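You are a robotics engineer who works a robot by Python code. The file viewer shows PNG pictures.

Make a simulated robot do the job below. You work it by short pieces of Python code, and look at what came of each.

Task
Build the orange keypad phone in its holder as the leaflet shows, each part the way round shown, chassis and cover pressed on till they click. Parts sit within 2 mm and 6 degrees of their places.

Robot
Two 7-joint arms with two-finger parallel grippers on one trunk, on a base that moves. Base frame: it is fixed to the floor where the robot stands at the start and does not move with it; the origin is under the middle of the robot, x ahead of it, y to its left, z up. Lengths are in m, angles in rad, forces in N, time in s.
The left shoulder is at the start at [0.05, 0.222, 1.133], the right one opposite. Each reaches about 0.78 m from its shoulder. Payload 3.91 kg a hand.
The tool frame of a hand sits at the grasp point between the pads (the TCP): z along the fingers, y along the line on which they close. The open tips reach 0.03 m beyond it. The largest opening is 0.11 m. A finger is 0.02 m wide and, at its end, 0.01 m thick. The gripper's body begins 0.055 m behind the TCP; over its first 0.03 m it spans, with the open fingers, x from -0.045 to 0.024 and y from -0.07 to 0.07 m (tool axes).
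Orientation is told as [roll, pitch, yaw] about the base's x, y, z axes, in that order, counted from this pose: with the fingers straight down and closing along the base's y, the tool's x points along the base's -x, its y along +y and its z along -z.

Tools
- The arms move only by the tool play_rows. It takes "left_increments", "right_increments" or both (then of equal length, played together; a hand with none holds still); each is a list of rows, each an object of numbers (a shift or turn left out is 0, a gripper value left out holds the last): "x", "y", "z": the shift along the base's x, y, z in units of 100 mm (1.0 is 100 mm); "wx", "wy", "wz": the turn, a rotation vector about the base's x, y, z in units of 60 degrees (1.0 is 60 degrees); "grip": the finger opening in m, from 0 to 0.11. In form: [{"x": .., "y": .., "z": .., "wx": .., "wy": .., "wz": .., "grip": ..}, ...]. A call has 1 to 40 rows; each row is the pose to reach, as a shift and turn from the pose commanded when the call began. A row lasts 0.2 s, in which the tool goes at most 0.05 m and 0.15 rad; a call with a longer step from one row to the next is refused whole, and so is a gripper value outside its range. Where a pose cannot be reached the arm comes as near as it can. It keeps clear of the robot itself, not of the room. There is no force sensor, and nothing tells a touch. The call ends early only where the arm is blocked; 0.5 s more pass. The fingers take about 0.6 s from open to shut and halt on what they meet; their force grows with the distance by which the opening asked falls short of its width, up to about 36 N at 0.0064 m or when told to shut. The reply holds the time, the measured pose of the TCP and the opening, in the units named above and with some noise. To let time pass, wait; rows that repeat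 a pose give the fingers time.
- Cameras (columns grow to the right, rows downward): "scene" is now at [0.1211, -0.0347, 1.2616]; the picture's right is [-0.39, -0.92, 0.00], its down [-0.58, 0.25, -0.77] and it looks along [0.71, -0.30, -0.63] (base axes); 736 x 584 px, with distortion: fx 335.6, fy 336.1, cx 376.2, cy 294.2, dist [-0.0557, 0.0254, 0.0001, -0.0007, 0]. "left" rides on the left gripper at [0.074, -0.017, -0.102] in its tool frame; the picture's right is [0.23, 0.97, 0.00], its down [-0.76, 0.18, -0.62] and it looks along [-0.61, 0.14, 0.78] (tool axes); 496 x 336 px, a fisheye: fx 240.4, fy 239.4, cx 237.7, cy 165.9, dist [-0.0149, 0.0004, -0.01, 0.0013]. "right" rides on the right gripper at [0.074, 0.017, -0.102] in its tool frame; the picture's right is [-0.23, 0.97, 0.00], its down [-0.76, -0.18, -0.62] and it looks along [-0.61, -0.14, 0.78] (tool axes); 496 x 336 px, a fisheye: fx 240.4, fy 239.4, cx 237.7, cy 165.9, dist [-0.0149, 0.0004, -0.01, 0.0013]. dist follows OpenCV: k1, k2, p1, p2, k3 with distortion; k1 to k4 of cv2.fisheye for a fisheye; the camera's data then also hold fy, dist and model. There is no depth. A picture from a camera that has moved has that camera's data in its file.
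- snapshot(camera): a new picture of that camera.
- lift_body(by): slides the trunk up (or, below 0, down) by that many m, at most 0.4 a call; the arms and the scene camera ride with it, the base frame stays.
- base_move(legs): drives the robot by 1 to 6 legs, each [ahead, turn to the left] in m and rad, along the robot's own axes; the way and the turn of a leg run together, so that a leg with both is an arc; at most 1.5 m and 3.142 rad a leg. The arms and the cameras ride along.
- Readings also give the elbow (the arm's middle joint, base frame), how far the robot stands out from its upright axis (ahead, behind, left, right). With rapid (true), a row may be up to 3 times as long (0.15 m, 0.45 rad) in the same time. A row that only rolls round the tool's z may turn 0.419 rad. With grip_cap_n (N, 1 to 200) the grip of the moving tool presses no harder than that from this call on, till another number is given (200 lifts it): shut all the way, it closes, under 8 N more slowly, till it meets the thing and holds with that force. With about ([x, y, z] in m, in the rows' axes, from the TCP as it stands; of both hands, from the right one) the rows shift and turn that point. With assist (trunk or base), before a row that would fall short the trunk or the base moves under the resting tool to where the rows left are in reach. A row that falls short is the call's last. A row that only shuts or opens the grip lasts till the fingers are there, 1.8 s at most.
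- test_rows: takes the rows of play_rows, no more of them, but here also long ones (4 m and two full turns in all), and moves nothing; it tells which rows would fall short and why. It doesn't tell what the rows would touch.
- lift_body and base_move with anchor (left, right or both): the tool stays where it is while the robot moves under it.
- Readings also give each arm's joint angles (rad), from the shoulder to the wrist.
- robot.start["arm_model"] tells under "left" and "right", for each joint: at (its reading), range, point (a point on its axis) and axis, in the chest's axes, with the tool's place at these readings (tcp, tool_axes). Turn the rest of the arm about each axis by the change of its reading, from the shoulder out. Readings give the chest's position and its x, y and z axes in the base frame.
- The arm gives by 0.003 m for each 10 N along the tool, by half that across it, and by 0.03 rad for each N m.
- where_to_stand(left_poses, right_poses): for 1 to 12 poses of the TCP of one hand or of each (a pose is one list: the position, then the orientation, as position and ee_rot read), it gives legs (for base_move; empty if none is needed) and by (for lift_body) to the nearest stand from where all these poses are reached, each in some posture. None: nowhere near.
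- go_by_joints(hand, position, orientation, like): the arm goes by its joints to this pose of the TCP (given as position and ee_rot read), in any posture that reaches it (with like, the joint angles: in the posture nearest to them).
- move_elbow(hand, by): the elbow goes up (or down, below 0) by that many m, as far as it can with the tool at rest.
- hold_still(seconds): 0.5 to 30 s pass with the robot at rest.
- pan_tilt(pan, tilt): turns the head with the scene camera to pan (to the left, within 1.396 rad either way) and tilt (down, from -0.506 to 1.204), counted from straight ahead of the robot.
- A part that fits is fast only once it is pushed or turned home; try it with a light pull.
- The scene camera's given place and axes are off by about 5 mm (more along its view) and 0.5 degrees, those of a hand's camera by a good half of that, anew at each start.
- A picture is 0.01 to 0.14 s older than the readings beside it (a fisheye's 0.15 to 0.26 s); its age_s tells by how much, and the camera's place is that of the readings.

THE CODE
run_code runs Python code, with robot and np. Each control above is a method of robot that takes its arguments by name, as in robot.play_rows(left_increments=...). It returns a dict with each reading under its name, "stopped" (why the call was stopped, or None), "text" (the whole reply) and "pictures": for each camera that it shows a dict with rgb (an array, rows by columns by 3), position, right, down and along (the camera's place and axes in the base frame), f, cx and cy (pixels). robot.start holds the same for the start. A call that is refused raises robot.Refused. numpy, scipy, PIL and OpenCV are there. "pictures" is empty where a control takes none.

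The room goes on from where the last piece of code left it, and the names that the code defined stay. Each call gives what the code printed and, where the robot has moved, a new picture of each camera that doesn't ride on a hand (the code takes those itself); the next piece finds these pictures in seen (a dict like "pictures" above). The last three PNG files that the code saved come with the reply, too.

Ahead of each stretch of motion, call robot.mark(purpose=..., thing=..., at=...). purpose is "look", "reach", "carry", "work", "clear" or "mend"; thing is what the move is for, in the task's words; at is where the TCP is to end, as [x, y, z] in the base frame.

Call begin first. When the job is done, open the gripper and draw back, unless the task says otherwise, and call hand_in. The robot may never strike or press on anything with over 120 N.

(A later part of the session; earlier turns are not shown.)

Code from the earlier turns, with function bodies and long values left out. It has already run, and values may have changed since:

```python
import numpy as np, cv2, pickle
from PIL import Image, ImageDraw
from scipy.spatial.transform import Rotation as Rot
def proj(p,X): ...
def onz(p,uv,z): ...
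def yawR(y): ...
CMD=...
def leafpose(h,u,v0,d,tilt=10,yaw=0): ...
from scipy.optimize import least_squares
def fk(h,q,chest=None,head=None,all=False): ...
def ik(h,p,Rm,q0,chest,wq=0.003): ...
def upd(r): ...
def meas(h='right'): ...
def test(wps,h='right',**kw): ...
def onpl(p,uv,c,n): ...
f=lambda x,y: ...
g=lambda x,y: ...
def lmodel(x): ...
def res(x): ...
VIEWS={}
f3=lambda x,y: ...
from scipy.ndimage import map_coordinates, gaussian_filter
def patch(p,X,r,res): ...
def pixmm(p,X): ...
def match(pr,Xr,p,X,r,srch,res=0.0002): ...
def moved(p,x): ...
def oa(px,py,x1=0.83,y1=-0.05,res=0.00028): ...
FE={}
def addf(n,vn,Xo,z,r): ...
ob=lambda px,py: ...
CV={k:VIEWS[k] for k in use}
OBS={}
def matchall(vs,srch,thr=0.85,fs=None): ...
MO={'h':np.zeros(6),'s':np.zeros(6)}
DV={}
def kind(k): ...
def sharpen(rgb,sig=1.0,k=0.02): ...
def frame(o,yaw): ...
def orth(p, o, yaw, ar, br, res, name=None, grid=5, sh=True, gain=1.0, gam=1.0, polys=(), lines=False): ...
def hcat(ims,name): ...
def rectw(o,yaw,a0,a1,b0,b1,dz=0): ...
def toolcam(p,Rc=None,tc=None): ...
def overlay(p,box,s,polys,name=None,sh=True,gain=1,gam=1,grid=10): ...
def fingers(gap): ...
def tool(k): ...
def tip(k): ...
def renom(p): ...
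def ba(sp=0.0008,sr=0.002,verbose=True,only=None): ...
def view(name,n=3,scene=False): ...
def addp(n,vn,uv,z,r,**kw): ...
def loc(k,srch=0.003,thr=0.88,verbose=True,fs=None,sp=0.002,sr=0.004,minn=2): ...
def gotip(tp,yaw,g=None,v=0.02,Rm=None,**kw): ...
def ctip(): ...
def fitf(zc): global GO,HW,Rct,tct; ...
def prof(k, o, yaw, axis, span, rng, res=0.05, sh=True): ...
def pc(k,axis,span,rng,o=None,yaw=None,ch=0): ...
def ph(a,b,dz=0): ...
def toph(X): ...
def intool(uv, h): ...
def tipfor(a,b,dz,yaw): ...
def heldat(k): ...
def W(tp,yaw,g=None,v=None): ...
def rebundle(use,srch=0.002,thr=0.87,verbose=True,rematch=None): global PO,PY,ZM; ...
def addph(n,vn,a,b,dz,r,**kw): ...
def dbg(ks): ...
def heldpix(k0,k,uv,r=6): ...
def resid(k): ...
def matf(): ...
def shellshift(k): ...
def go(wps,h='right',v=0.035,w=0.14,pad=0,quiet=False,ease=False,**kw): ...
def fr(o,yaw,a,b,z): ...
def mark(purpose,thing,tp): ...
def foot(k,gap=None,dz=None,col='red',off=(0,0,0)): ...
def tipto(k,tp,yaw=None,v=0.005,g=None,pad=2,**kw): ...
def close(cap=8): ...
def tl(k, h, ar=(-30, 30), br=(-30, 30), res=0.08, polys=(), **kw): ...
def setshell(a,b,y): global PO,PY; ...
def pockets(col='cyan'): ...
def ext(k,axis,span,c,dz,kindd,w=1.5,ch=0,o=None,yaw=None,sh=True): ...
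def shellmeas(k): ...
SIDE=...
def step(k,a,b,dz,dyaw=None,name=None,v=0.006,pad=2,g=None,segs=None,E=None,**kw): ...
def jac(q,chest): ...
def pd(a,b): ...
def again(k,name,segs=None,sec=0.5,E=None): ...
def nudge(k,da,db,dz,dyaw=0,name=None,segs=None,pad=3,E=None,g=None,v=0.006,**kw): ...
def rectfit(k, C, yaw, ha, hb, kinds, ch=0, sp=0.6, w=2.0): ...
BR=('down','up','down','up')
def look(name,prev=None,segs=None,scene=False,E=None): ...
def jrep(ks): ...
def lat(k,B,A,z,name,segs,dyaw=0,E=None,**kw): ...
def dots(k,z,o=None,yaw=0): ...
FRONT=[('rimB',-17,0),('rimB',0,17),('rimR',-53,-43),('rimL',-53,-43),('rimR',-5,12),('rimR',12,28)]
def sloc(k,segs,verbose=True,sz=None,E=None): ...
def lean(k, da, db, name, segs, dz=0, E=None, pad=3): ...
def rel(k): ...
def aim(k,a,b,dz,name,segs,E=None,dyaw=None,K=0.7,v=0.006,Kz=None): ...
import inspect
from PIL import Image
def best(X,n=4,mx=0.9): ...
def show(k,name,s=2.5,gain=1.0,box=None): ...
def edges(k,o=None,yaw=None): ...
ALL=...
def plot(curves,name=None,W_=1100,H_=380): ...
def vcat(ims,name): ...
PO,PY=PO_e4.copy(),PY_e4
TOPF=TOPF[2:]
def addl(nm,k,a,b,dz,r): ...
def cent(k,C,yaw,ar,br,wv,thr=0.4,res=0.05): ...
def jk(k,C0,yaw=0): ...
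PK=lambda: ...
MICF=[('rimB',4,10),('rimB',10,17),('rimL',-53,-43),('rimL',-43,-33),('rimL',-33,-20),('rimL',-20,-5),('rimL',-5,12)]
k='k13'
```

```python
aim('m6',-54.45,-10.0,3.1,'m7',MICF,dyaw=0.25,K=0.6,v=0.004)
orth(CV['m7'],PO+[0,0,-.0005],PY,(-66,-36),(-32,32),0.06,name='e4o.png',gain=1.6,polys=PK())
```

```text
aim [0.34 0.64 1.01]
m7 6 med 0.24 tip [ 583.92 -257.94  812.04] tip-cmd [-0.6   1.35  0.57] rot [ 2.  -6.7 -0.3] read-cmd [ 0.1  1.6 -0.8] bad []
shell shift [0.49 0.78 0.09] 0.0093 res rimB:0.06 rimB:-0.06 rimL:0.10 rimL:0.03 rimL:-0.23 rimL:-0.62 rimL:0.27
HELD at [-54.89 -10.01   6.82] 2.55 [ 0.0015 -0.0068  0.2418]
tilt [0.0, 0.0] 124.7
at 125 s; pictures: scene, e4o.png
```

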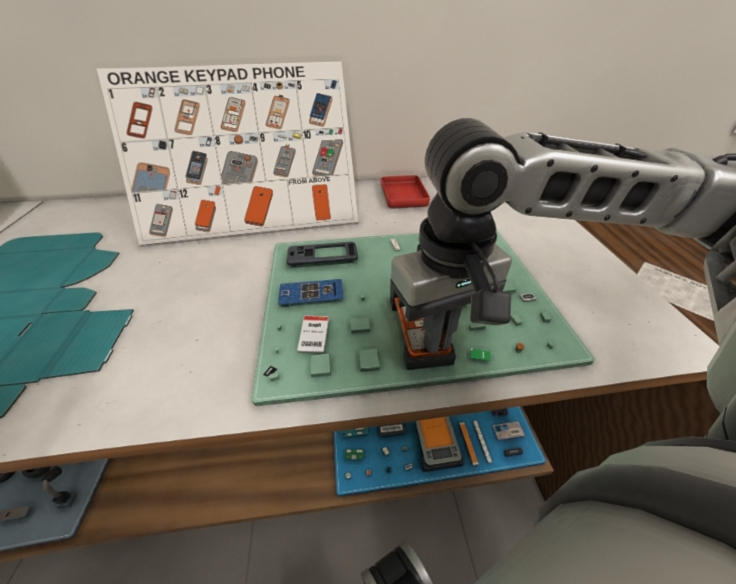

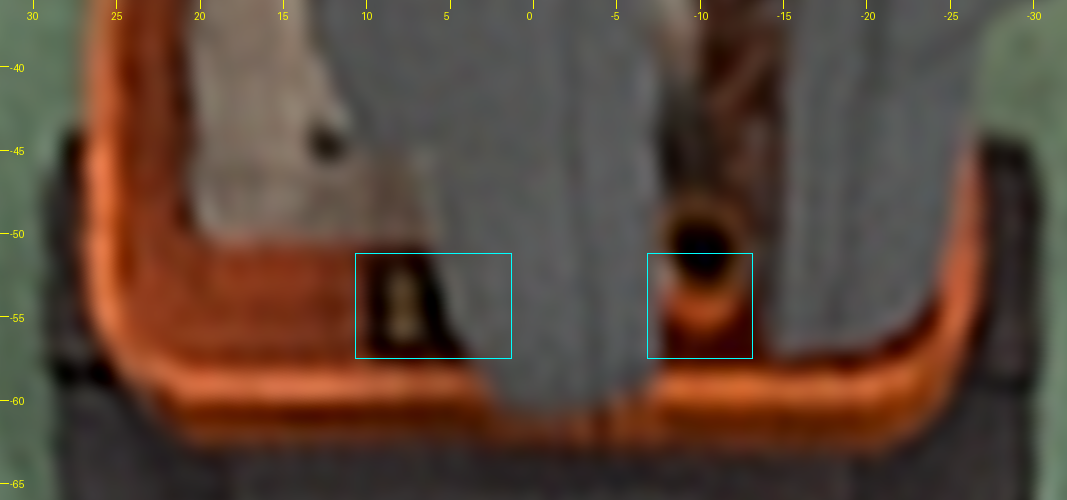

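```python
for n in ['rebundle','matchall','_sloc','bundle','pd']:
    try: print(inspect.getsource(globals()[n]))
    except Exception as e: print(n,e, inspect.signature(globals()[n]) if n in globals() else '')
def showgrid(k,name,s=3,gain=1.0):
    im=show(k,name,s,gain); d=ImageDraw.Draw(im)
    for x in range(0,496,20): d.line([((x+.5)*s,0),((x+.5)*s,8)],fill='yellow'); d.text(((x+.5)*s+2,8),str(x),fill='yellow')
    for y in range(0,336,20): d.line([(0,(y+.5)*s),(8,(y+.5)*s)],fill='yellow'); d.text((10,(y+.5)*s-5),str(y),fill='yellow')
    for n,F in FE.items():
        if (k,n) in OBS and not F.get('gone'):
            u=(np.array(OBS[(k,n)])+.5)*s; d.ellipse([u[0]-3,u[1]-3,u[0]+3,u[1]+3],outline='red'); d.text((u[0]+4,u[1]),n,fill='red')
    im.save(name)
showgrid('m7','g1.png'); showgrid('m5','g2.png')
```

```text
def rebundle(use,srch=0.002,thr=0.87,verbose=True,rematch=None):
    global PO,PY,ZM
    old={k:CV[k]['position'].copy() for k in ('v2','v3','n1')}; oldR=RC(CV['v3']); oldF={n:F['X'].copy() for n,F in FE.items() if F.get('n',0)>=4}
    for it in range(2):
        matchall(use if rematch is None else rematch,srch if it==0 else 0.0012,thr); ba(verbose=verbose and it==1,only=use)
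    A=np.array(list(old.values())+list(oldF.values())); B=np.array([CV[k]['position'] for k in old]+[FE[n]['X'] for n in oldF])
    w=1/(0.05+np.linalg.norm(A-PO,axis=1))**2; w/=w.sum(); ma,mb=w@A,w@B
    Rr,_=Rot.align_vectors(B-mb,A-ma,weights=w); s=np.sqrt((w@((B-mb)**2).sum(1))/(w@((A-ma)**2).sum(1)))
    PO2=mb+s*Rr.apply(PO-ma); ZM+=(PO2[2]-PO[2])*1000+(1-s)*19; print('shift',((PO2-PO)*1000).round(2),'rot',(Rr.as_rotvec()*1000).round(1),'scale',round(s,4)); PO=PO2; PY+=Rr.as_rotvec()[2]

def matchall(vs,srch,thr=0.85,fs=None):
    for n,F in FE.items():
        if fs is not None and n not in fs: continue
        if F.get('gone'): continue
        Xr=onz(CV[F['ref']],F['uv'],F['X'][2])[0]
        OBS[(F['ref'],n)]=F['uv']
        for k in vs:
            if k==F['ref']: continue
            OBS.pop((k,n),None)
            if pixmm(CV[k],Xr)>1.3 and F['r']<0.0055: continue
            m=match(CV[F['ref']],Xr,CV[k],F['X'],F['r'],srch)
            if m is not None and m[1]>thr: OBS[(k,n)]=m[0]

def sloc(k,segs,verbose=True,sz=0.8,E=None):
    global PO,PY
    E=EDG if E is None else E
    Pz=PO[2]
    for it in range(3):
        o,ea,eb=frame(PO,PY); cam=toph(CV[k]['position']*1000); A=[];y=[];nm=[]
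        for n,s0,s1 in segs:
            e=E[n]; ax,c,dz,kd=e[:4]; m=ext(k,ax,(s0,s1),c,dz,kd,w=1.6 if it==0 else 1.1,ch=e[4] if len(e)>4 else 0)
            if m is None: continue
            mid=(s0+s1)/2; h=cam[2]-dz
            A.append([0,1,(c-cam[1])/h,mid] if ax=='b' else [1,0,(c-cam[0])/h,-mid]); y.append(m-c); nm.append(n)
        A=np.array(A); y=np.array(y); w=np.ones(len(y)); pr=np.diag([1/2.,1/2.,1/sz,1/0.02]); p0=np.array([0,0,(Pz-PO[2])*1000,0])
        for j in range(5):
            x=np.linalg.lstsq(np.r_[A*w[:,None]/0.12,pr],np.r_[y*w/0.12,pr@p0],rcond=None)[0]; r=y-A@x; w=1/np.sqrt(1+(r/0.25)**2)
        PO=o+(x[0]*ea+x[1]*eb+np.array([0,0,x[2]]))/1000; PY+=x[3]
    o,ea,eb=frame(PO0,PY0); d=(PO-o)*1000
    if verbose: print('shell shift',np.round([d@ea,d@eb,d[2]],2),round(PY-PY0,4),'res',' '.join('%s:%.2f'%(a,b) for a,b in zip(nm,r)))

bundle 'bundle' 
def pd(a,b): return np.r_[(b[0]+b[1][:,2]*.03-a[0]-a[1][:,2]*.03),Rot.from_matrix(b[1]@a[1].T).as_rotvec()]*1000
at 125 s; pictures: g1.png, g2.png
```

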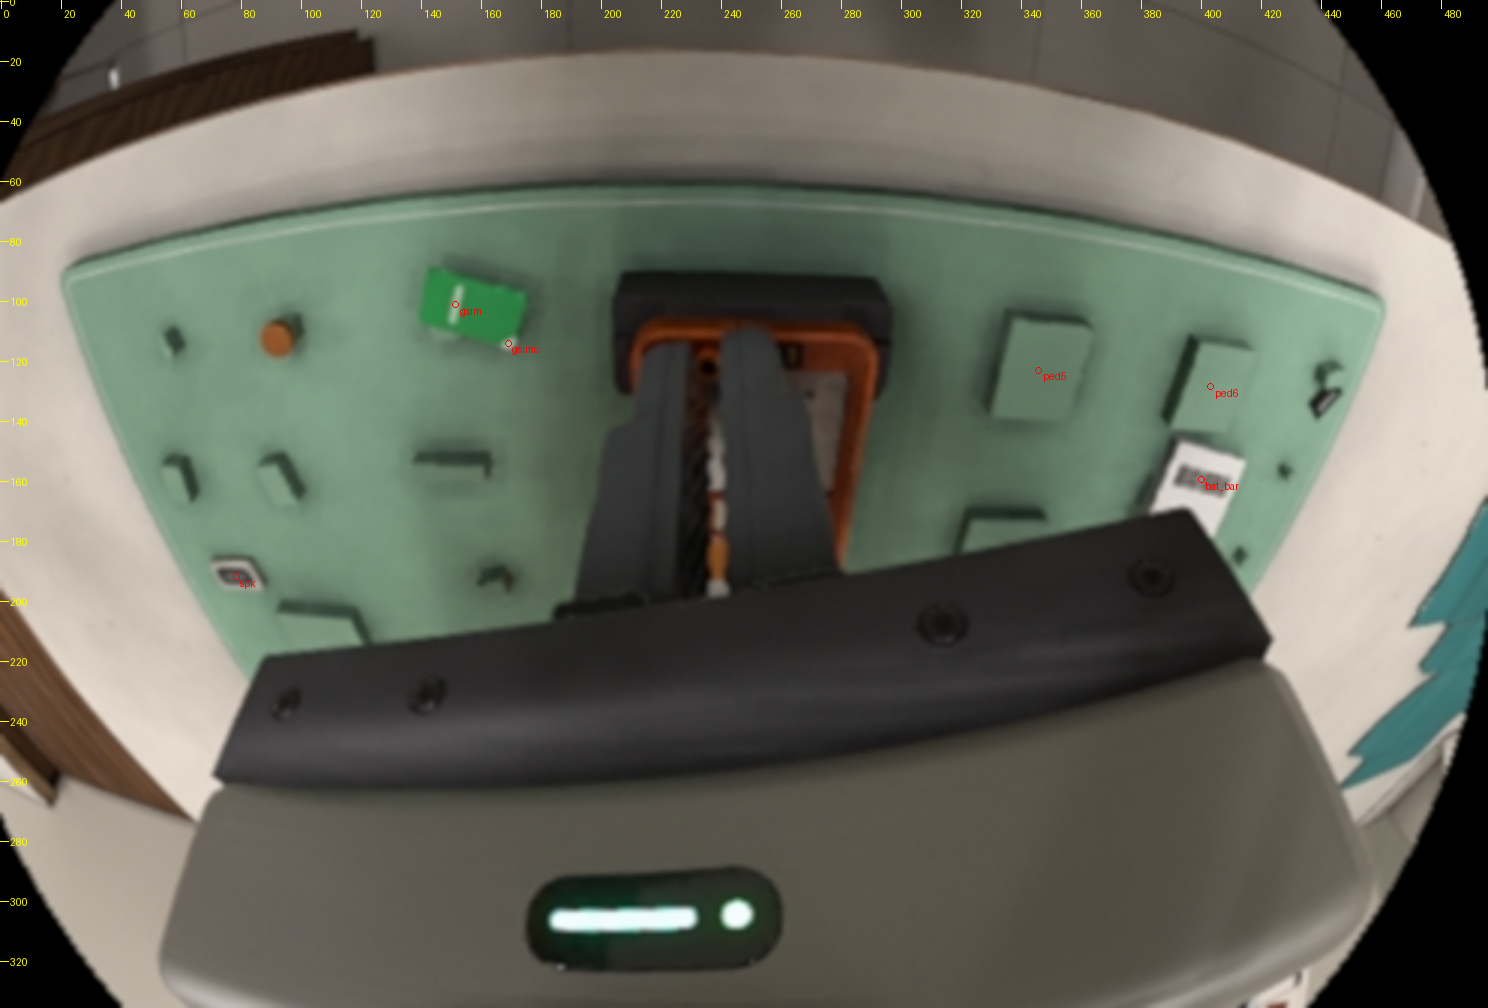

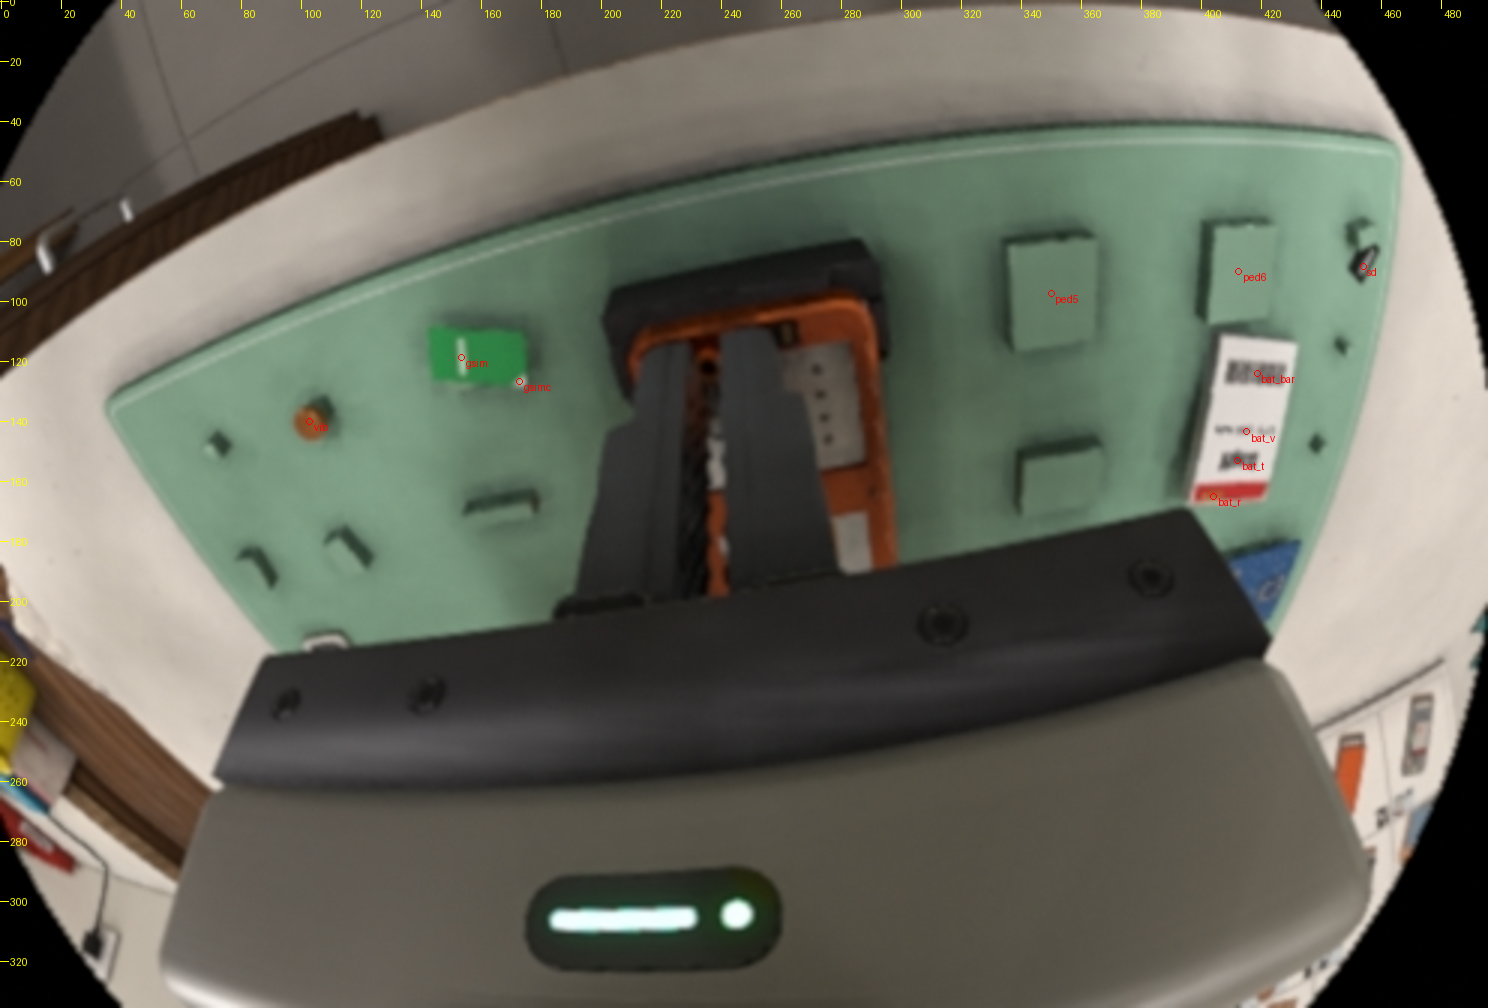

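```python
import cv2
from scipy.ndimage import map_coordinates
ZMAT=788.6
P=lambda k,u,v:onz(CV[k],np.array([u,v],float),ZMAT/1000)[0]*1000
print(P('m5',240,66),P('m5',100,107),P('m5',400,46.5),P('m5',37,137),P('m5',462,51),P('m5',70,194),P('m5',447,160))
print(P('j1',1115/2.5,38/2.5),P('j1',790/2.5,437/2.5),P('e1',880/2.5,8/2.5),P('e1',690/2.5,255/2.5),P('e1',10/2.5,297/2.5),P('e1',420/2.5,497/2.5))
```

```text
[ 555.4038095  -244.10743801  788.6       ] [ 534.73584729 -355.64615282  788.6       ] [ 575.29858248 -122.81058439  788.6       ] [ 519.01245278 -449.92109774  788.6       ] [590.03907959 -41.02053773 788.6       ] [ 595.39035014 -473.31431271  788.6       ] [720.9910976  -51.64776941 788.6       ]
[ 899.84198483 -124.61232679  788.6       ] [ 868.31551958 -298.15040754  788.6       ] [696.53838705 -53.3501143  788.6       ] [780.13143586 -70.26599973 788.6       ] [ 861.6819061 -318.6699332  788.6      ] [ 898.16935691 -122.7649764   788.6       ]
at 125 s; pictures: none, as the robot has not moved
```

```python
MYW=-0.173; _,mea,meb=frame([0,0,0],MYW)
for X in [(555.4,-244.1),(534.7,-355.6),(575.3,-122.8),(595.4,-473.3),(721,-51.6),(899.8,-124.6),(868.3,-298.2),(696.5,-53.4),(780.1,-70.3)]:
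    print(X, np.round([np.r_[X,0]@mea,np.r_[X,0]@meb],1))
def lsamp(k,ax,c,rng,w=3.0,stp=12,L=5):
    cam=CV[k]; I=cam['rgb']; G=(I[...,0]+I[...,2]).astype(np.float32)/2; Gg=I[...,1].astype(np.float32); out=[]
    H_,W_=G.shape
    for s in np.arange(rng[0],rng[1],stp):
        t=np.arange(-w-2,w+2.01,0.1); l=np.arange(-L,L+.1,1.0)
        n_,d_=(mea,meb) if ax=='a' else (meb,mea)
        X=((c+t)[:,None,None]*n_+(s+l)[None,:,None]*d_+np.array([0,0,ZMAT]))/1000
        if (X[len(t)//2,len(l)//2]-cam['position'])@cam['along']<0.02: continue
        uv=proj(cam,X.reshape(-1,3))
        if uv[:,0].min()<4 or uv[:,0].max()>W_-5 or uv[:,1].min()<4 or uv[:,1].max()>H_-5: continue
        if np.hypot(uv[:,0]-cam['cx'],uv[:,1]-cam['cy']).max()>245: continue
        v=map_coordinates(G,[uv[:,1],uv[:,0]],order=1).reshape(len(t),len(l)); g=map_coordinates(Gg,[uv[:,1],uv[:,0]],order=1).reshape(len(t),len(l))
        mid=slice(20,len(t)-20)
        if ((g-v)[len(t)//2-8:len(t)//2+9]/(g[len(t)//2-8:len(t)//2+9]+1)).min()<0.06: continue
        y=gaussian_filter(v.mean(1),3,mode='nearest'); y2=y[20:-20]-(y[5:-35]+y[35:-5])/2
        i=np.argmax(y2)
        if i<2 or i>len(y2)-3 or y2[i]<0.02*y.mean(): continue
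        dx=(y2[i-1]-y2[i+1])/(2*(y2[i-1]-2*y2[i]+y2[i+1])); tt=t[20+i]+dx*0.1
        Xc=((c+tt)*n_+s*d_+[0,0,ZMAT])/1000; u=proj(cam,Xc)[0]; u2=proj(cam,Xc+n_/1000)[0]; u3=proj(cam,Xc+d_/1000)[0]
        tn=(u3-u)/np.linalg.norm(u3-u); ppm=abs((u2-u)[0]*tn[1]-(u2-u)[1]*tn[0])
        if ppm<0.75: continue
        out.append((s,c+tt,ppm,u[0],u[1]))
    return np.array(out).reshape(-1,5)
ML={'F':['a',589.1,(-345,55)],'K':['a',907.0,(-345,55)],'L':['b',66.0,(600,895)],'R':['b',-355.0,(600,895)]}
for k in ['v2','v3','m5','m7','j6','k13','e1','e4','j1','m1','n2','l1','k1','d1']:
    s_=k
    for n,(ax,c,rg) in ML.items():
        o=lsamp(k,ax,c,rg,w=3)
        if len(o)>2:
            pf=np.polyfit(o[:,0]-o[:,0].mean(),o[:,1],1); s_+=' | %s n%d at %.0f: %.2f sl %.4f sd %.2f'%(n,len(o),o[:,0].mean(),np.median(o[:,1]),pf[0],np.std(o[:,1]-np.polyval(pf,o[:,0]-o[:,0].mean())))
    print(s_)
```

```text
(555.4, -244.1) [ 589.1 -144.9]
(534.7, -355.6) [ 587.9 -258.2]
(575.3, -122.8) [587.9 -21.9]
(595.4, -473.3) [ 668.  -363.7]
(721, -51.6) [719.1  73.3]
(899.8, -124.6) [907.8  32.2]
(868.3, -298.2) [ 906.7 -144.3]
(696.5, -53.4) [695.3  67.3]
(780.1, -70.3) [780.6  65. ]
v2
v3 | F n10 at -291: 587.54 sl -0.0006 sd 0.01
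m5 | F n32 at -159: 587.61 sl 0.0007 sd 0.03
m7 | F n34 at -147: 587.65 sl -0.0001 sd 0.07
j6 | F n34 at -147: 587.69 sl 0.0005 sd 0.03
k13 | F n31 at -165: 587.60 sl 0.0001 sd 0.02
e1 | L n11 at 777: 64.94 sl -0.0024 sd 0.03
e4
j1 | K n14 at -75: 908.14 sl 0.0003 sd 0.05
m1 | F n19 at -69: 587.79 sl -0.0034 sd 0.04 | L n7 at 636: 64.71 sl 0.0003 sd 0.03
n2 | F n8 at -207: 587.71 sl 0.0015 sd 0.03
l1 | F n11 at -273: 587.42 sl 0.0008 sd 0.02 | R n6 at 810: -355.37 sl 0.0022 sd 0.01
k1 | R n11 at 828: -355.14 sl 0.0008 sd 0.03
d1
at 125 s; pictures: none, as the robot has not moved
```

```python
src=inspect.getsource(lsamp).replace('ppm<0.75','ppm<0.42'); exec(src)
ML={'F':['a',587.63,(-345,55)],'K':['a',908.0,(-345,55)],'L':['b',64.8,(598,898)],'R':['b',-355.25,(598,898)]}
def lrep(ks):
  for k in ks:
    s_=k
    for n,(ax,c,rg) in ML.items():
        o=lsamp(k,ax,c,rg,w=2)
        if len(o)>2:
            pf=np.polyfit(o[:,0]-o[:,0].mean(),o[:,1],1); s_+=' | %s n%d @%.0f: %.2f sl %.4f sd %.2f ppm %.2f'%(n,len(o),o[:,0].mean(),np.median(o[:,1])-c,pf[0],np.std(o[:,1]-np.polyval(pf,o[:,0]-o[:,0].mean())),o[:,2].mean())
    print(s_)
lrep(['v1','v2','v3','m4','m5','m6','m7','j6','j8','k13','k6','n6','e1','e4','e8','j1','m1','n2','l1','l5','d6','k1','d1'])
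```

```text
v1 | K n13 @-33: 0.03 sl 0.0011 sd 0.15 ppm 0.62 | L n13 @814: 0.01 sl -0.0001 sd 0.12 ppm 0.94
v2 | L n13 @766: 0.68 sl 0.0002 sd 0.08 ppm 0.66
v3 | F n10 @-291: -0.09 sl -0.0006 sd 0.01 ppm 0.97
m4 | F n32 @-159: 0.04 sl 0.0006 sd 0.03 ppm 1.23
m5 | F n32 @-159: -0.02 sl 0.0007 sd 0.03 ppm 1.24
m6 | F n32 @-159: 0.02 sl 0.0001 sd 0.02 ppm 1.24
m7 | F n34 @-147: 0.02 sl -0.0001 sd 0.07 ppm 1.22
j6 | F n34 @-147: 0.06 sl 0.0005 sd 0.03 ppm 1.20 | L n3 @622: 1.37 sl -0.0006 sd 0.01 ppm 0.58
j8 | F n33 @-153: 0.07 sl 0.0006 sd 0.02 ppm 1.25
k13 | F n31 @-165: -0.03 sl 0.0001 sd 0.02 ppm 1.27
k6 | F n31 @-165: -0.02 sl 0.0000 sd 0.02 ppm 1.27
n6 | F n17 @-249: -0.30 sl 0.0002 sd 0.02 ppm 1.20
e1 | K n18 @-51: 0.19 sl -0.0015 sd 0.18 ppm 0.69 | L n10 @782: 0.14 sl -0.0029 sd 0.04 ppm 1.39
e4
e8
j1 | K n14 @-75: 0.14 sl 0.0003 sd 0.05 ppm 1.00
m1 | F n19 @-69: 0.16 sl -0.0034 sd 0.04 ppm 1.19 | L n7 @634: -0.09 sl 0.0006 sd 0.03 ppm 1.52
n2 | F n11 @-189: 0.10 sl 0.0027 sd 0.05 ppm 0.99
l1 | F n11 @-273: -0.21 sl 0.0008 sd 0.02 ppm 1.07 | R n6 @808: -0.12 sl 0.0020 sd 0.02 ppm 1.20
l5 | F n12 @-123: -0.54 sl 0.0024 sd 0.04 ppm 1.03
d6 | F n12 @-135: -0.68 sl 0.0032 sd 0.03 ppm 1.06
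k1 | K n6 @-315: -0.03 sl -0.0067 sd 0.04 ppm 0.65 | R n11 @826: 0.11 sl 0.0008 sd 0.03 ppm 1.32
d1 | L n9 @814: 1.02 sl 0.0013 sd 0.04 ppm 0.64
at 125 s; pictures: none, as the robot has not moved
```

```python
def addz(n,ref,uv,z0,r,views,thr=0.85):
    addp(n,ref,uv,z0/1000,r,sz=0.1); F=FE[n]; F['n']=3
    for it,s_ in enumerate((0.004,0.0015)):
        matchall(views,s_,thr,fs=[n]); ks=[k for k in views if (k,n) in OBS and k!=ref]
        if not ks: print(n,'no match'); return
        f_=lambda z:np.r_[np.concatenate([proj(CV[k],onz(CV[ref],F['uv'],z[0])[0])[0]-OBS[(k,n)] for k in ks])/0.2,(z[0]-z0/1000)/0.004]
        s=least_squares(f_,[F['X'][2]],loss='soft_l1',x_scale=1e-3); F['X']=onz(CV[ref],F['uv'],s.x[0])[0]
    e=np.linalg.norm(s.fun[:-1].reshape(-1,2)*0.2,axis=1); print(n,(F['X']*1000).round(1),len(ks),'med',np.median(e).round(2))
VW=['m4','m6','j6','j8','k13','k6','k12','n6','n10','e4','e8','v3']
for n,uv,z,r in [('q1',(72,147),792,0.008),('q2',(86,188),792,0.011),('q3',(116,182),792,0.011),('q4',(174,167),792,0.008),('q5',(158,169),792,0.007),('q6',(38,137),788.6,0.008),('q7',(461,52),788.6,0.009),('q8',(341,151),792,0.008),('q9',(363,148),793,0.008),('q10',(337,81),792,0.008),('q11',(361,79),792,0.008),('q12',(338,114),793,0.008),('q13',(446,114),792,0.007),('q14',(438,147),792,0.007),('q15',(403,75),792,0.008),('q16',(207,98),795,0.006),('q17',(286,82),795,0.006),('q18',(103,140),797,0.007)]:
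    addz(n,'m5',uv,z,r,VW)
```

```text
q1 [ 550.2 -411.8  789.9] 12 med 0.17
q2 [ 596.1 -437.5  790.8] 12 med 0.21
q3 [ 604.1 -395.2  790. ] 12 med 0.21
q4 [ 610.1 -327.1  792.9] 8 med 0.28
q5 [ 605.6 -340.9  794. ] 10 med 0.5
q6 [ 519.9 -452.4  785.7] 10 med 0.42
q7 [592.4 -39.1 785.4] 4 med 0.2
q8 [ 648.6 -191.8  793.8] 11 med 0.41
q9 [ 652.5 -171.7  794.8] 11 med 0.26
q10 [ 586.3 -184.5  794.6] 9 med 0.32
q11 [ 589.3 -166.4  796.4] 9 med 0.45
q12 [ 610.7 -189.8  797.4] 10 med 0.19
q13 [650.3 -69.9 792. ] 7 med 0.13
q14 [689.  -76.8 792.4] 12 med 0.29
q15 [ 596.4 -127.3  794.7] 9 med 0.09
q16 [ 566.  -272.9  794.3] 7 med 0.29
q17 [ 577.1 -219.2  790.2] 9 med 0.46
q18 [ 558.5 -367.1  796.6] 9 med 0.23
at 125 s; pictures: none, as the robot has not moved
```

```python
def loc(k,srch=0.003,thr=0.88,verbose=True,fs=None,sp=0.002,sr=0.004,minn=2,lines=True):
    good=[n for n,F in FE.items() if F.get('n',0)>=minn and not F.get('gone') and (fs is None or n in fs)]
    base=moved(VIEWS[k],MO[kind(k)]); x=DV.get(k,np.zeros(6)).copy(); LS=[]
    for rnd,s_ in enumerate((srch,0.001)):
        matchall([k],s_,thr,fs=good)
        ns=[n for n in good if (k,n) in OBS]
        if len(ns)==0: print('no landmarks'); return
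        Xw=np.array([FE[n]['X'] for n in ns]); uv=np.array([OBS[(k,n)] for n in ns])
        sg=np.array([0.12+0.003*np.linalg.norm(CV[FE[n]['ref']]['position']-base['position'])*1000*(1 if n[0]=='q' else 0.15) for n in ns])
        if rnd==1 and lines and kind(k)=='h':
            for n,(ax,c,rg) in ML.items():
                o=lsamp(k,ax,c,rg,w=2)
                if len(o)>=5: LS.append((n,mea if ax=='a' else meb,c,o))
        def lres(cam):
            r=[]
            for n,n_,c,o in LS:
                X=onz(cam,o[:,3:5],ZMAT/1000)*1000; r.append((X@n_-c)*o[:,2]/0.15*np.sqrt(min(1,(1+len(o)/8)/len(o))))
            return np.concatenate(r) if r else np.zeros(0)
        w=np.ones(len(ns))
        for it in range(5):
            def f_(x):
                cam=moved(base,x); return np.r_[((proj(cam,Xw)-uv)*(w/sg)[:,None]).ravel(),x[:3]/sp,x[3:]/sr,lres(cam)]
            s=least_squares(f_,x,x_scale=1e-3); x=s.x
            e=np.linalg.norm(proj(moved(base,x),Xw)-uv,axis=1); w=1/np.sqrt(1+(e/(2.3*sg if it>1 else 1.5))**2)
        DV[k]=x; CV[k]=moved(base,x)
    if verbose and kind(k)=='h':
        p,Rm=tool(k); c,Rc=VIEWS[k]['cmd']
        print(k,len(ns),''.join(l[0] for l in LS),'med',np.median(e).round(2),'tip',(tip(k)*1000).round(2),'tip-cmd',((tip(k)-c-Rc[:,2]*.03)*1000).round(2),'rot',(Rot.from_matrix(Rm@Rc.T).as_rotvec()*1000).round(1),'read-cmd',((VIEWS[k]['tcp']-c)*1000).round(1),'bad',[n for n,a,s0 in zip(ns,e,sg) if a>4*s0])
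setshell(0.47,0.15,0)
for k in ['m4','m5','m6','m7']:
    loc(k); sloc(k,MICF[:5],sz=0.1); print(rel(k), 'kB',ext(k,'a',(12,19),-50.3,-1.6,'up',ch=2),'jL',ext(k,'b',(-56,-53),10.65,-0.5,'up'),'kL',ext(k,'b',(-48,-36),21,-1.6,'down',ch=2))
```

```text
m4 28 F med 0.12 tip [ 584.99 -258.38  814.53] tip-cmd [-0.2   0.97  0.73] rot [ 0.3 -2.3  0.5] read-cmd [-0.6  2.1 -0.6] bad ['sd', 'q9', 'q11']
shell shift [ 0.35 -0.11 -0.  ] -0.0068 res rimB:0.04 rimB:-0.04 rimL:0.07 rimL:-0.11 rimL:0.03
[-53.63  -9.13   5.13] kB -49.94 jL 10.33 kL 21.1
m5 28 F med 0.02 tip [ 584.85 -258.34  812.48] tip-cmd [0.36 1.87 1.09] rot [ 0.8 -1.3 -0.1] read-cmd [0.5 2.  0.1] bad ['sd']
shell shift [ 0.46 -0.02 -0.  ] -0.0049 res rimB:0.05 rimB:-0.05 rimL:0.09 rimL:-0.22 rimL:0.04
[-53.89  -9.1    3.08] kB -50.12 jL 10.25 kL 21.08
m6 28 F med 0.18 tip [ 583.34 -260.02  811.63] tip-cmd [-0.72  0.96  1.16] rot [ 0.6 -3.2 -0.6] read-cmd [ 0.   0.4 -0.1] bad ['sd']
shell shift [ 0.29 -0.39 -0.  ] -0.012 res rimB:0.03 rimB:-0.03 rimL:0.02 rimL:-0.01 rimL:-0.01
[-54.83 -11.04   2.23] kB -49.96 jL 10.47 kL 21.32
m7 23 F med 0.25 tip [ 583.97 -257.88  811.93] tip-cmd [-0.55  1.4   0.45] rot [ 0.5 -4.4 -0.9] read-cmd [ 0.1  1.6 -0.8] bad ['bat_bar']
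shell shift [ 0.37  0.23 -0.  ] -0.0047 res rimB:0.10 rimB:-0.10 rimL:0.01 rimL:0.03 rimL:-0.04
[-54.58 -10.16   2.53] kB -50.24 jL 9.87 kL 20.68
at 125 s; pictures: none, as the robot has not moved
```

```python
mark('clear','microphone',ctip())
go([W(ctip(),CMD['right'][1],0.009)],pad=2)
look('m8','m7',MICF[:5])
orth(CV['m8'],PO+[0,0,-.0005],PY,(-66,-40),(-25,20),0.04,name='e4o.png',gain=1.8,polys=PK())
```

```text
t 126.0 stop None err [ 0.1  1.6 -0.8] rerr [-0.001 -0.001 -0.002] gap 0.0089 q [ 1.38  1.24 -1.25  2.39  1.63 -1.71  1.31] chest z 1.0059 tilt [0.0, 0.0]
m8 22 F med 0.27 tip [ 583.92 -257.71  811.97] tip-cmd [-0.6   1.58  0.49] rot [ 1.4 -3.6 -2.6] read-cmd [ 0.1  1.6 -0.8] bad []
shell shift [ 0.33 -0.06 -0.  ] -0.0075 res rimB:0.06 rimB:-0.06 rimL:-0.01 rimL:0.05 rimL:-0.04
HELD at [-54.59  -9.85   6.85] 2.57 [ 0.0011 -0.0037  0.2563]
at 126 s; pictures: scene, e4o.png
```

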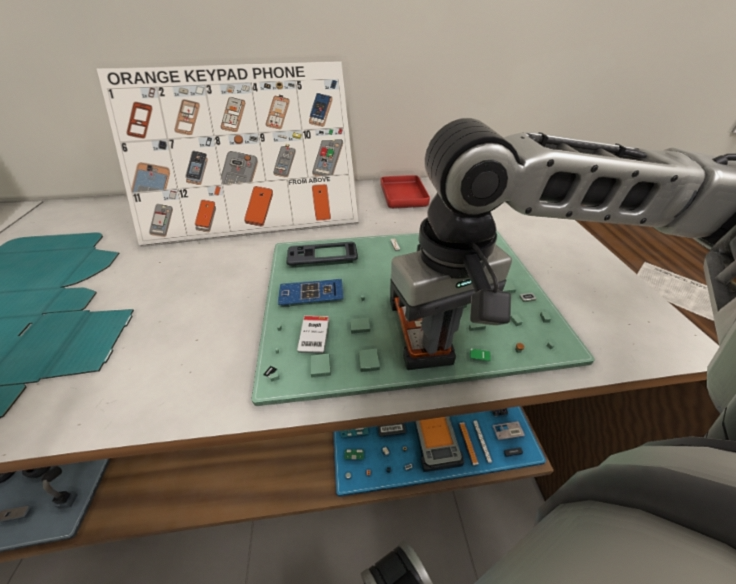

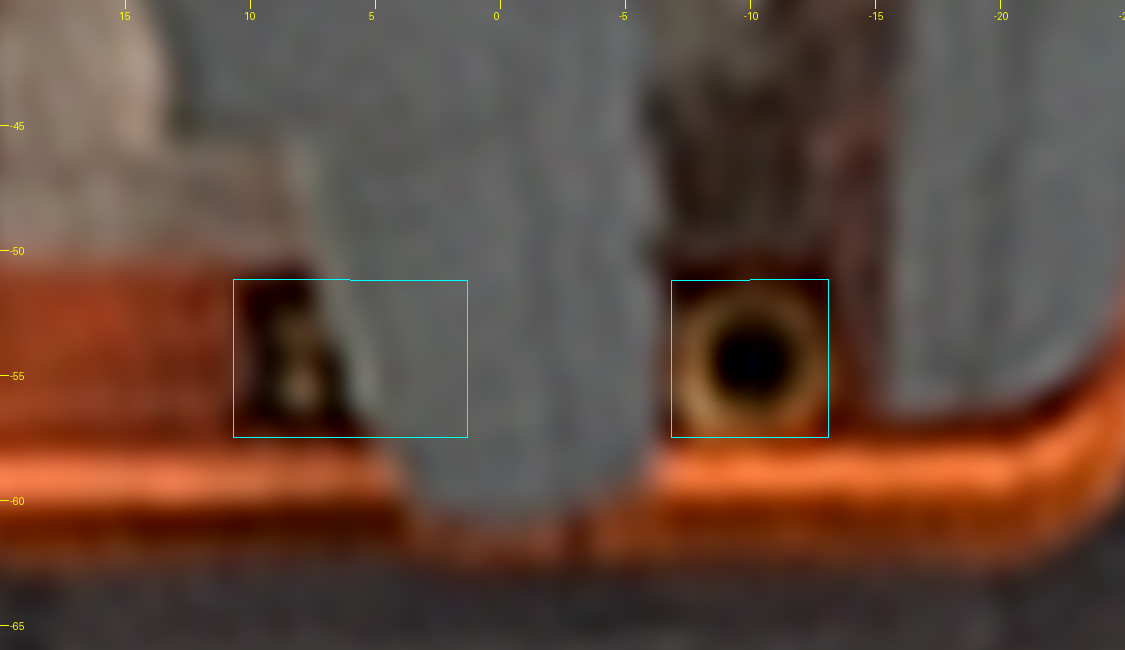

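```python
for k in ['e1','e2','v1','e4']: loc(k)
BY=1.40; BC=np.array([746,-129.5,797.3])
ims=[orth(CV[k],BC/1000,BY,(-55,55),(-30,30),0.11,gain=1.3) for k in ['e1','v1','e4']]
hcat(ims,'board.png')
for k in ['e1','v1','e4','v2','n6']: print(k,(CV[k]['position']*1000-BC).round(0))
```

```text
e1 5 KL med 0.1 tip [799.11 -90.52 801.35] tip-cmd [-1.86 -1.25  1.35] rot [-0.1 -1.9  2.6] read-cmd [-0.1  0.1  0.6] bad []
e2 5 KL med 0.15 tip [801.53 -90.11 789.47] tip-cmd [-1.19 -1.31  1.29] rot [ 0.8 -0.8  4.3] read-cmd [ 0.6 -0.1 -0.2] bad []
v1 14 KL med 0.09 tip [ 789.53 -131.02  889.12] tip-cmd [-0.47 -1.02 -0.88] rot [-0.4  1.8 -0.5] read-cmd [ 0.4  0.3 -0.8] bad []
e4 18  med 0.1 tip [ 679.66 -266.56  815.14] tip-cmd [-0.4  -0.05  0.9 ] rot [ 0.3  2.8 -0.8] read-cmd [ 0.5  0.1 -1.3] bad ['ped4']
e1 [-17.  13. 138.]
v1 [-25.  26. 226.]
e4 [-135. -109.  152.]
v2 [-99. -87. 181.]
n6 [-190.  -99.  147.]
at 126 s; pictures: board.png
```

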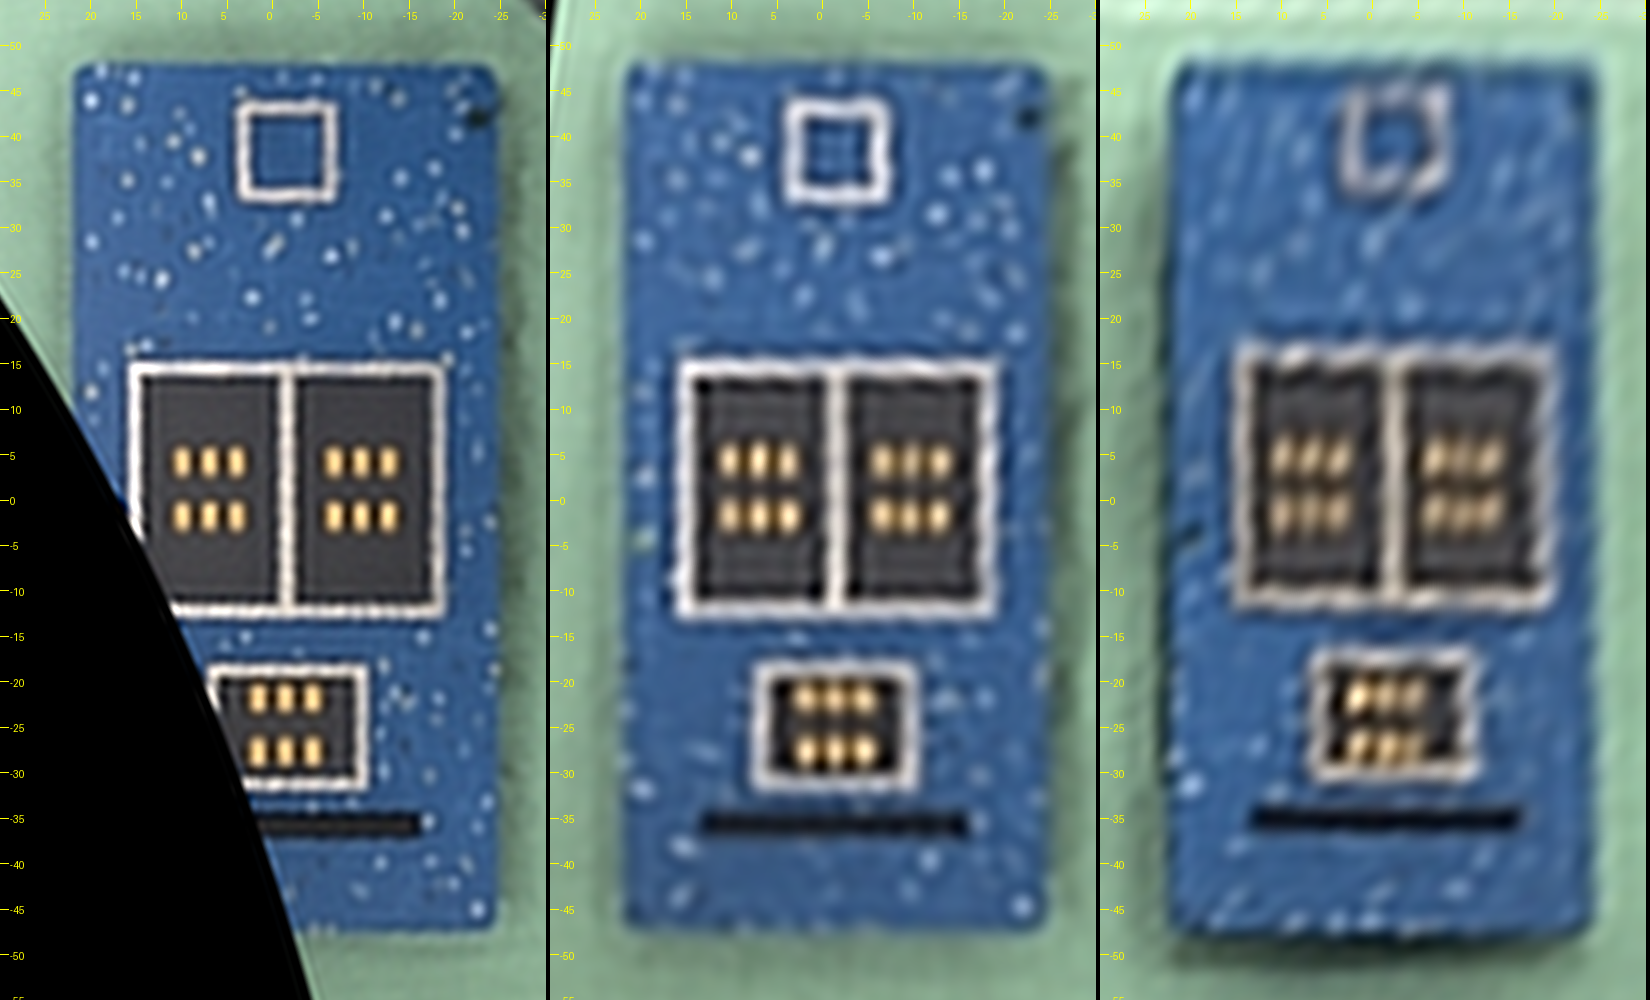

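```python
BLU=[0,-1,1]
for k in ['v1','e1','e2']:
    Cb,yb,ha,hb=rectfit(k,fr(BC,BY,0.25,-1.4,797.0),BY,47.55,23.3,BR,ch=BLU,w=1.5)
    print('  H1',np.round(cent(k,fr(Cb,yb,41.75,-21,797),yb,(-2,2),(-2,2),[0,0,-1],thr=0.5)[:2],2),'H2',np.round(cent(k,fr(Cb,yb,-4.25,21,797),yb,(-2,2),(-2,2),[0,1,-1],thr=0.5)[:2],2))
    if k=='v1': Cv,yv=Cb,yb
ims=[orth(CV['e1'],Cv/1000,yv,(34,50),(-26,-10),0.035,gain=1.3,grid=1),orth(CV['v1'],Cv/1000,yv,(-12,4),(10,26),0.035,gain=1.3,grid=1)]
hcat(ims,'holes.png')
rows=[]
for (a0,b0),ks in [((38.5,-21),[('v2',ALL),('v3',ALL),('d6',SIDE[:9]),('l7',SIDE[:9]),('e9',TOPF),('j1',ALL)]),((-7.5,21),[('v2',ALL),('v3',ALL),('n6',FRONT[:4]),('m4',MICF),('e9',TOPF),('j1',ALL)])]:
    ims=[]
    for k,sg in ks:
        setshell(0.35,0.4,0); sloc(k,sg,verbose=False,sz=0.2); c_=toph(CV[k]['position']*1000); print(k,'slope',((np.array([a0,b0])-c_[:2])/c_[2]).round(2))
        ims.append(orth(CV[k],PO+[0,0,-.0005],PY,(a0-5,a0+5),(b0-5,b0+5),0.035,gain=1.5,grid=1))
    hcat(ims,'tmp.png'); rows.append(Image.open('tmp.png').copy())
vcat(rows,'pins.png')
```

```text
v1 C [ 747.49 -129.44  797.  ] yaw 1.3965 size 95.75 46.95 {'+a': (47.87, 47.89), '-a': (-47.86, -47.88), '+b': (23.48, 23.48), '-b': (-23.42, -23.52)}
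  H1 [ 0.13 -0.58] H2 [-0.6   1.14]
e1 C [ 747.49 -129.52  797.  ] yaw 1.3983 size 95.78 46.99 {'+a': (47.84, 47.96), '-a': (-47.88, None), '+b': (None, 23.51), '-b': (-23.49, -23.47)}
code125:8: RuntimeWarning: invalid value encountered in divide
  I=(I-I.min())/(I.max()-I.min()); w=np.clip(I-thr,0,None); w/=w.sum()
  H1 [ 0.11 -0.43] H2 [nan nan]
e2 C [ 747.49 -129.48  797.  ] yaw 1.4002 size 95.63 46.96 {'+a': (47.77, 47.83), '-a': (-47.83, None), '+b': (None, 23.48), '-b': (-23.5, -23.46)}
  H1 [ 0.09 -0.39] H2 [nan nan]
v2 slope [ 0.2  -0.38]
v3 slope [ 0.59 -0.14]
d6 slope [0.25 0.38]
l7 slope [0.24 0.35]
e9 slope [ 0.48 -0.27]
j1 slope [-0.66 -0.79]
v2 slope [-0.07 -0.13]
v3 slope [0.31 0.12]
n6 slope [0.55 0.04]
m4 slope [0.82 0.1 ]
e9 slope [0.14 0.04]
j1 slope [-1.03 -0.45]
at 126 s; pictures: holes.png, tmp.png, pins.png
```

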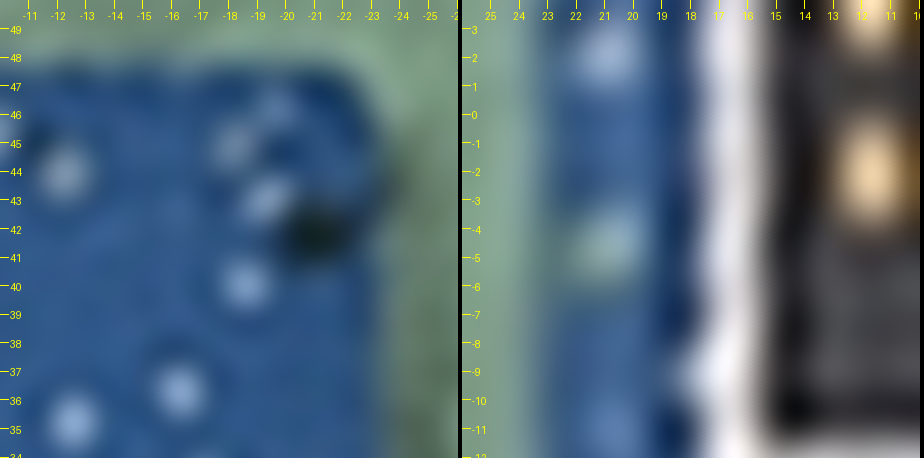

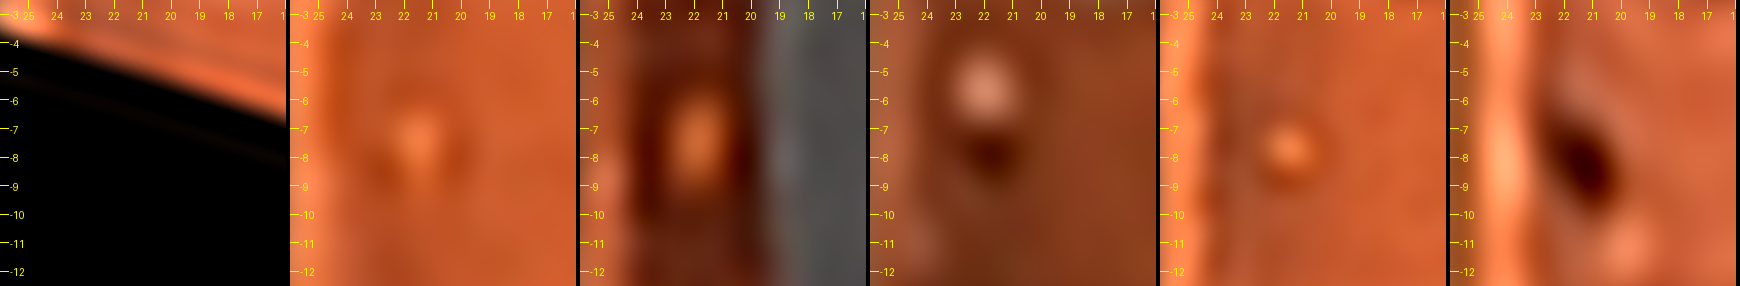

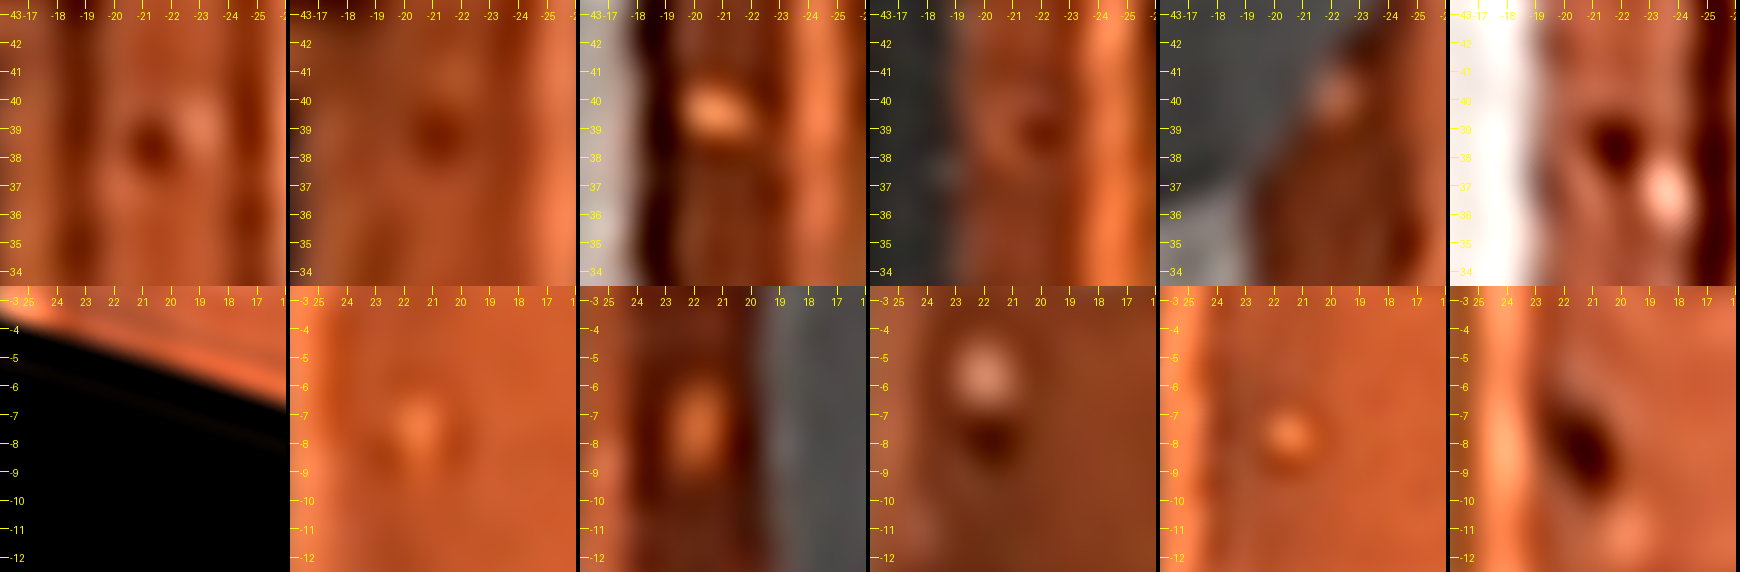

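```python
yw=1.398; Cb=np.array([747.49,-129.48,797.0]); T=fr(Cb,yw,7,0,806)+[1.2,0.8,-1.0]
c=ctip()
wps=[W(c+[1,1,10],CMD['right'][1],0.009,0.015),W([660,-205,836],0.7,0.056),W(T+[-5,-4,14],yw,0.056),W(T,yw,None,0.015)]
print(test(wps))
mark('reach','board',[T[0],T[1],796])
r=go(wps,pad=2)
look('b1')
showgrid('b1','e1.png',2.5)
orth(CV['b1'],Cb/1000,yw,(-55,55),(-45,45),0.11,name='e1o.png',polys=foot('b1',dz=797),gain=1.3)
```

```text
every row is in reach
t 129.1 stop None err [-1.8  0.6 -1.7] rerr [-0.003  0.001 -0.   ] gap 0.0563 q [ 1.45  0.58 -1.34  1.54  1.46 -1.74 -0.22] chest z 1.0052 tilt [0.0, 0.0]
b1 11 KL med 0.54 tip [ 748.76 -122.27  803.89] tip-cmd [-1.13 -0.48 -1.11] rot [-2.4  2.   1.3] read-cmd [-1.8  0.6 -1.7] bad ['c_ant']
at 129 s; pictures: scene, e1.png, e1o.png
```

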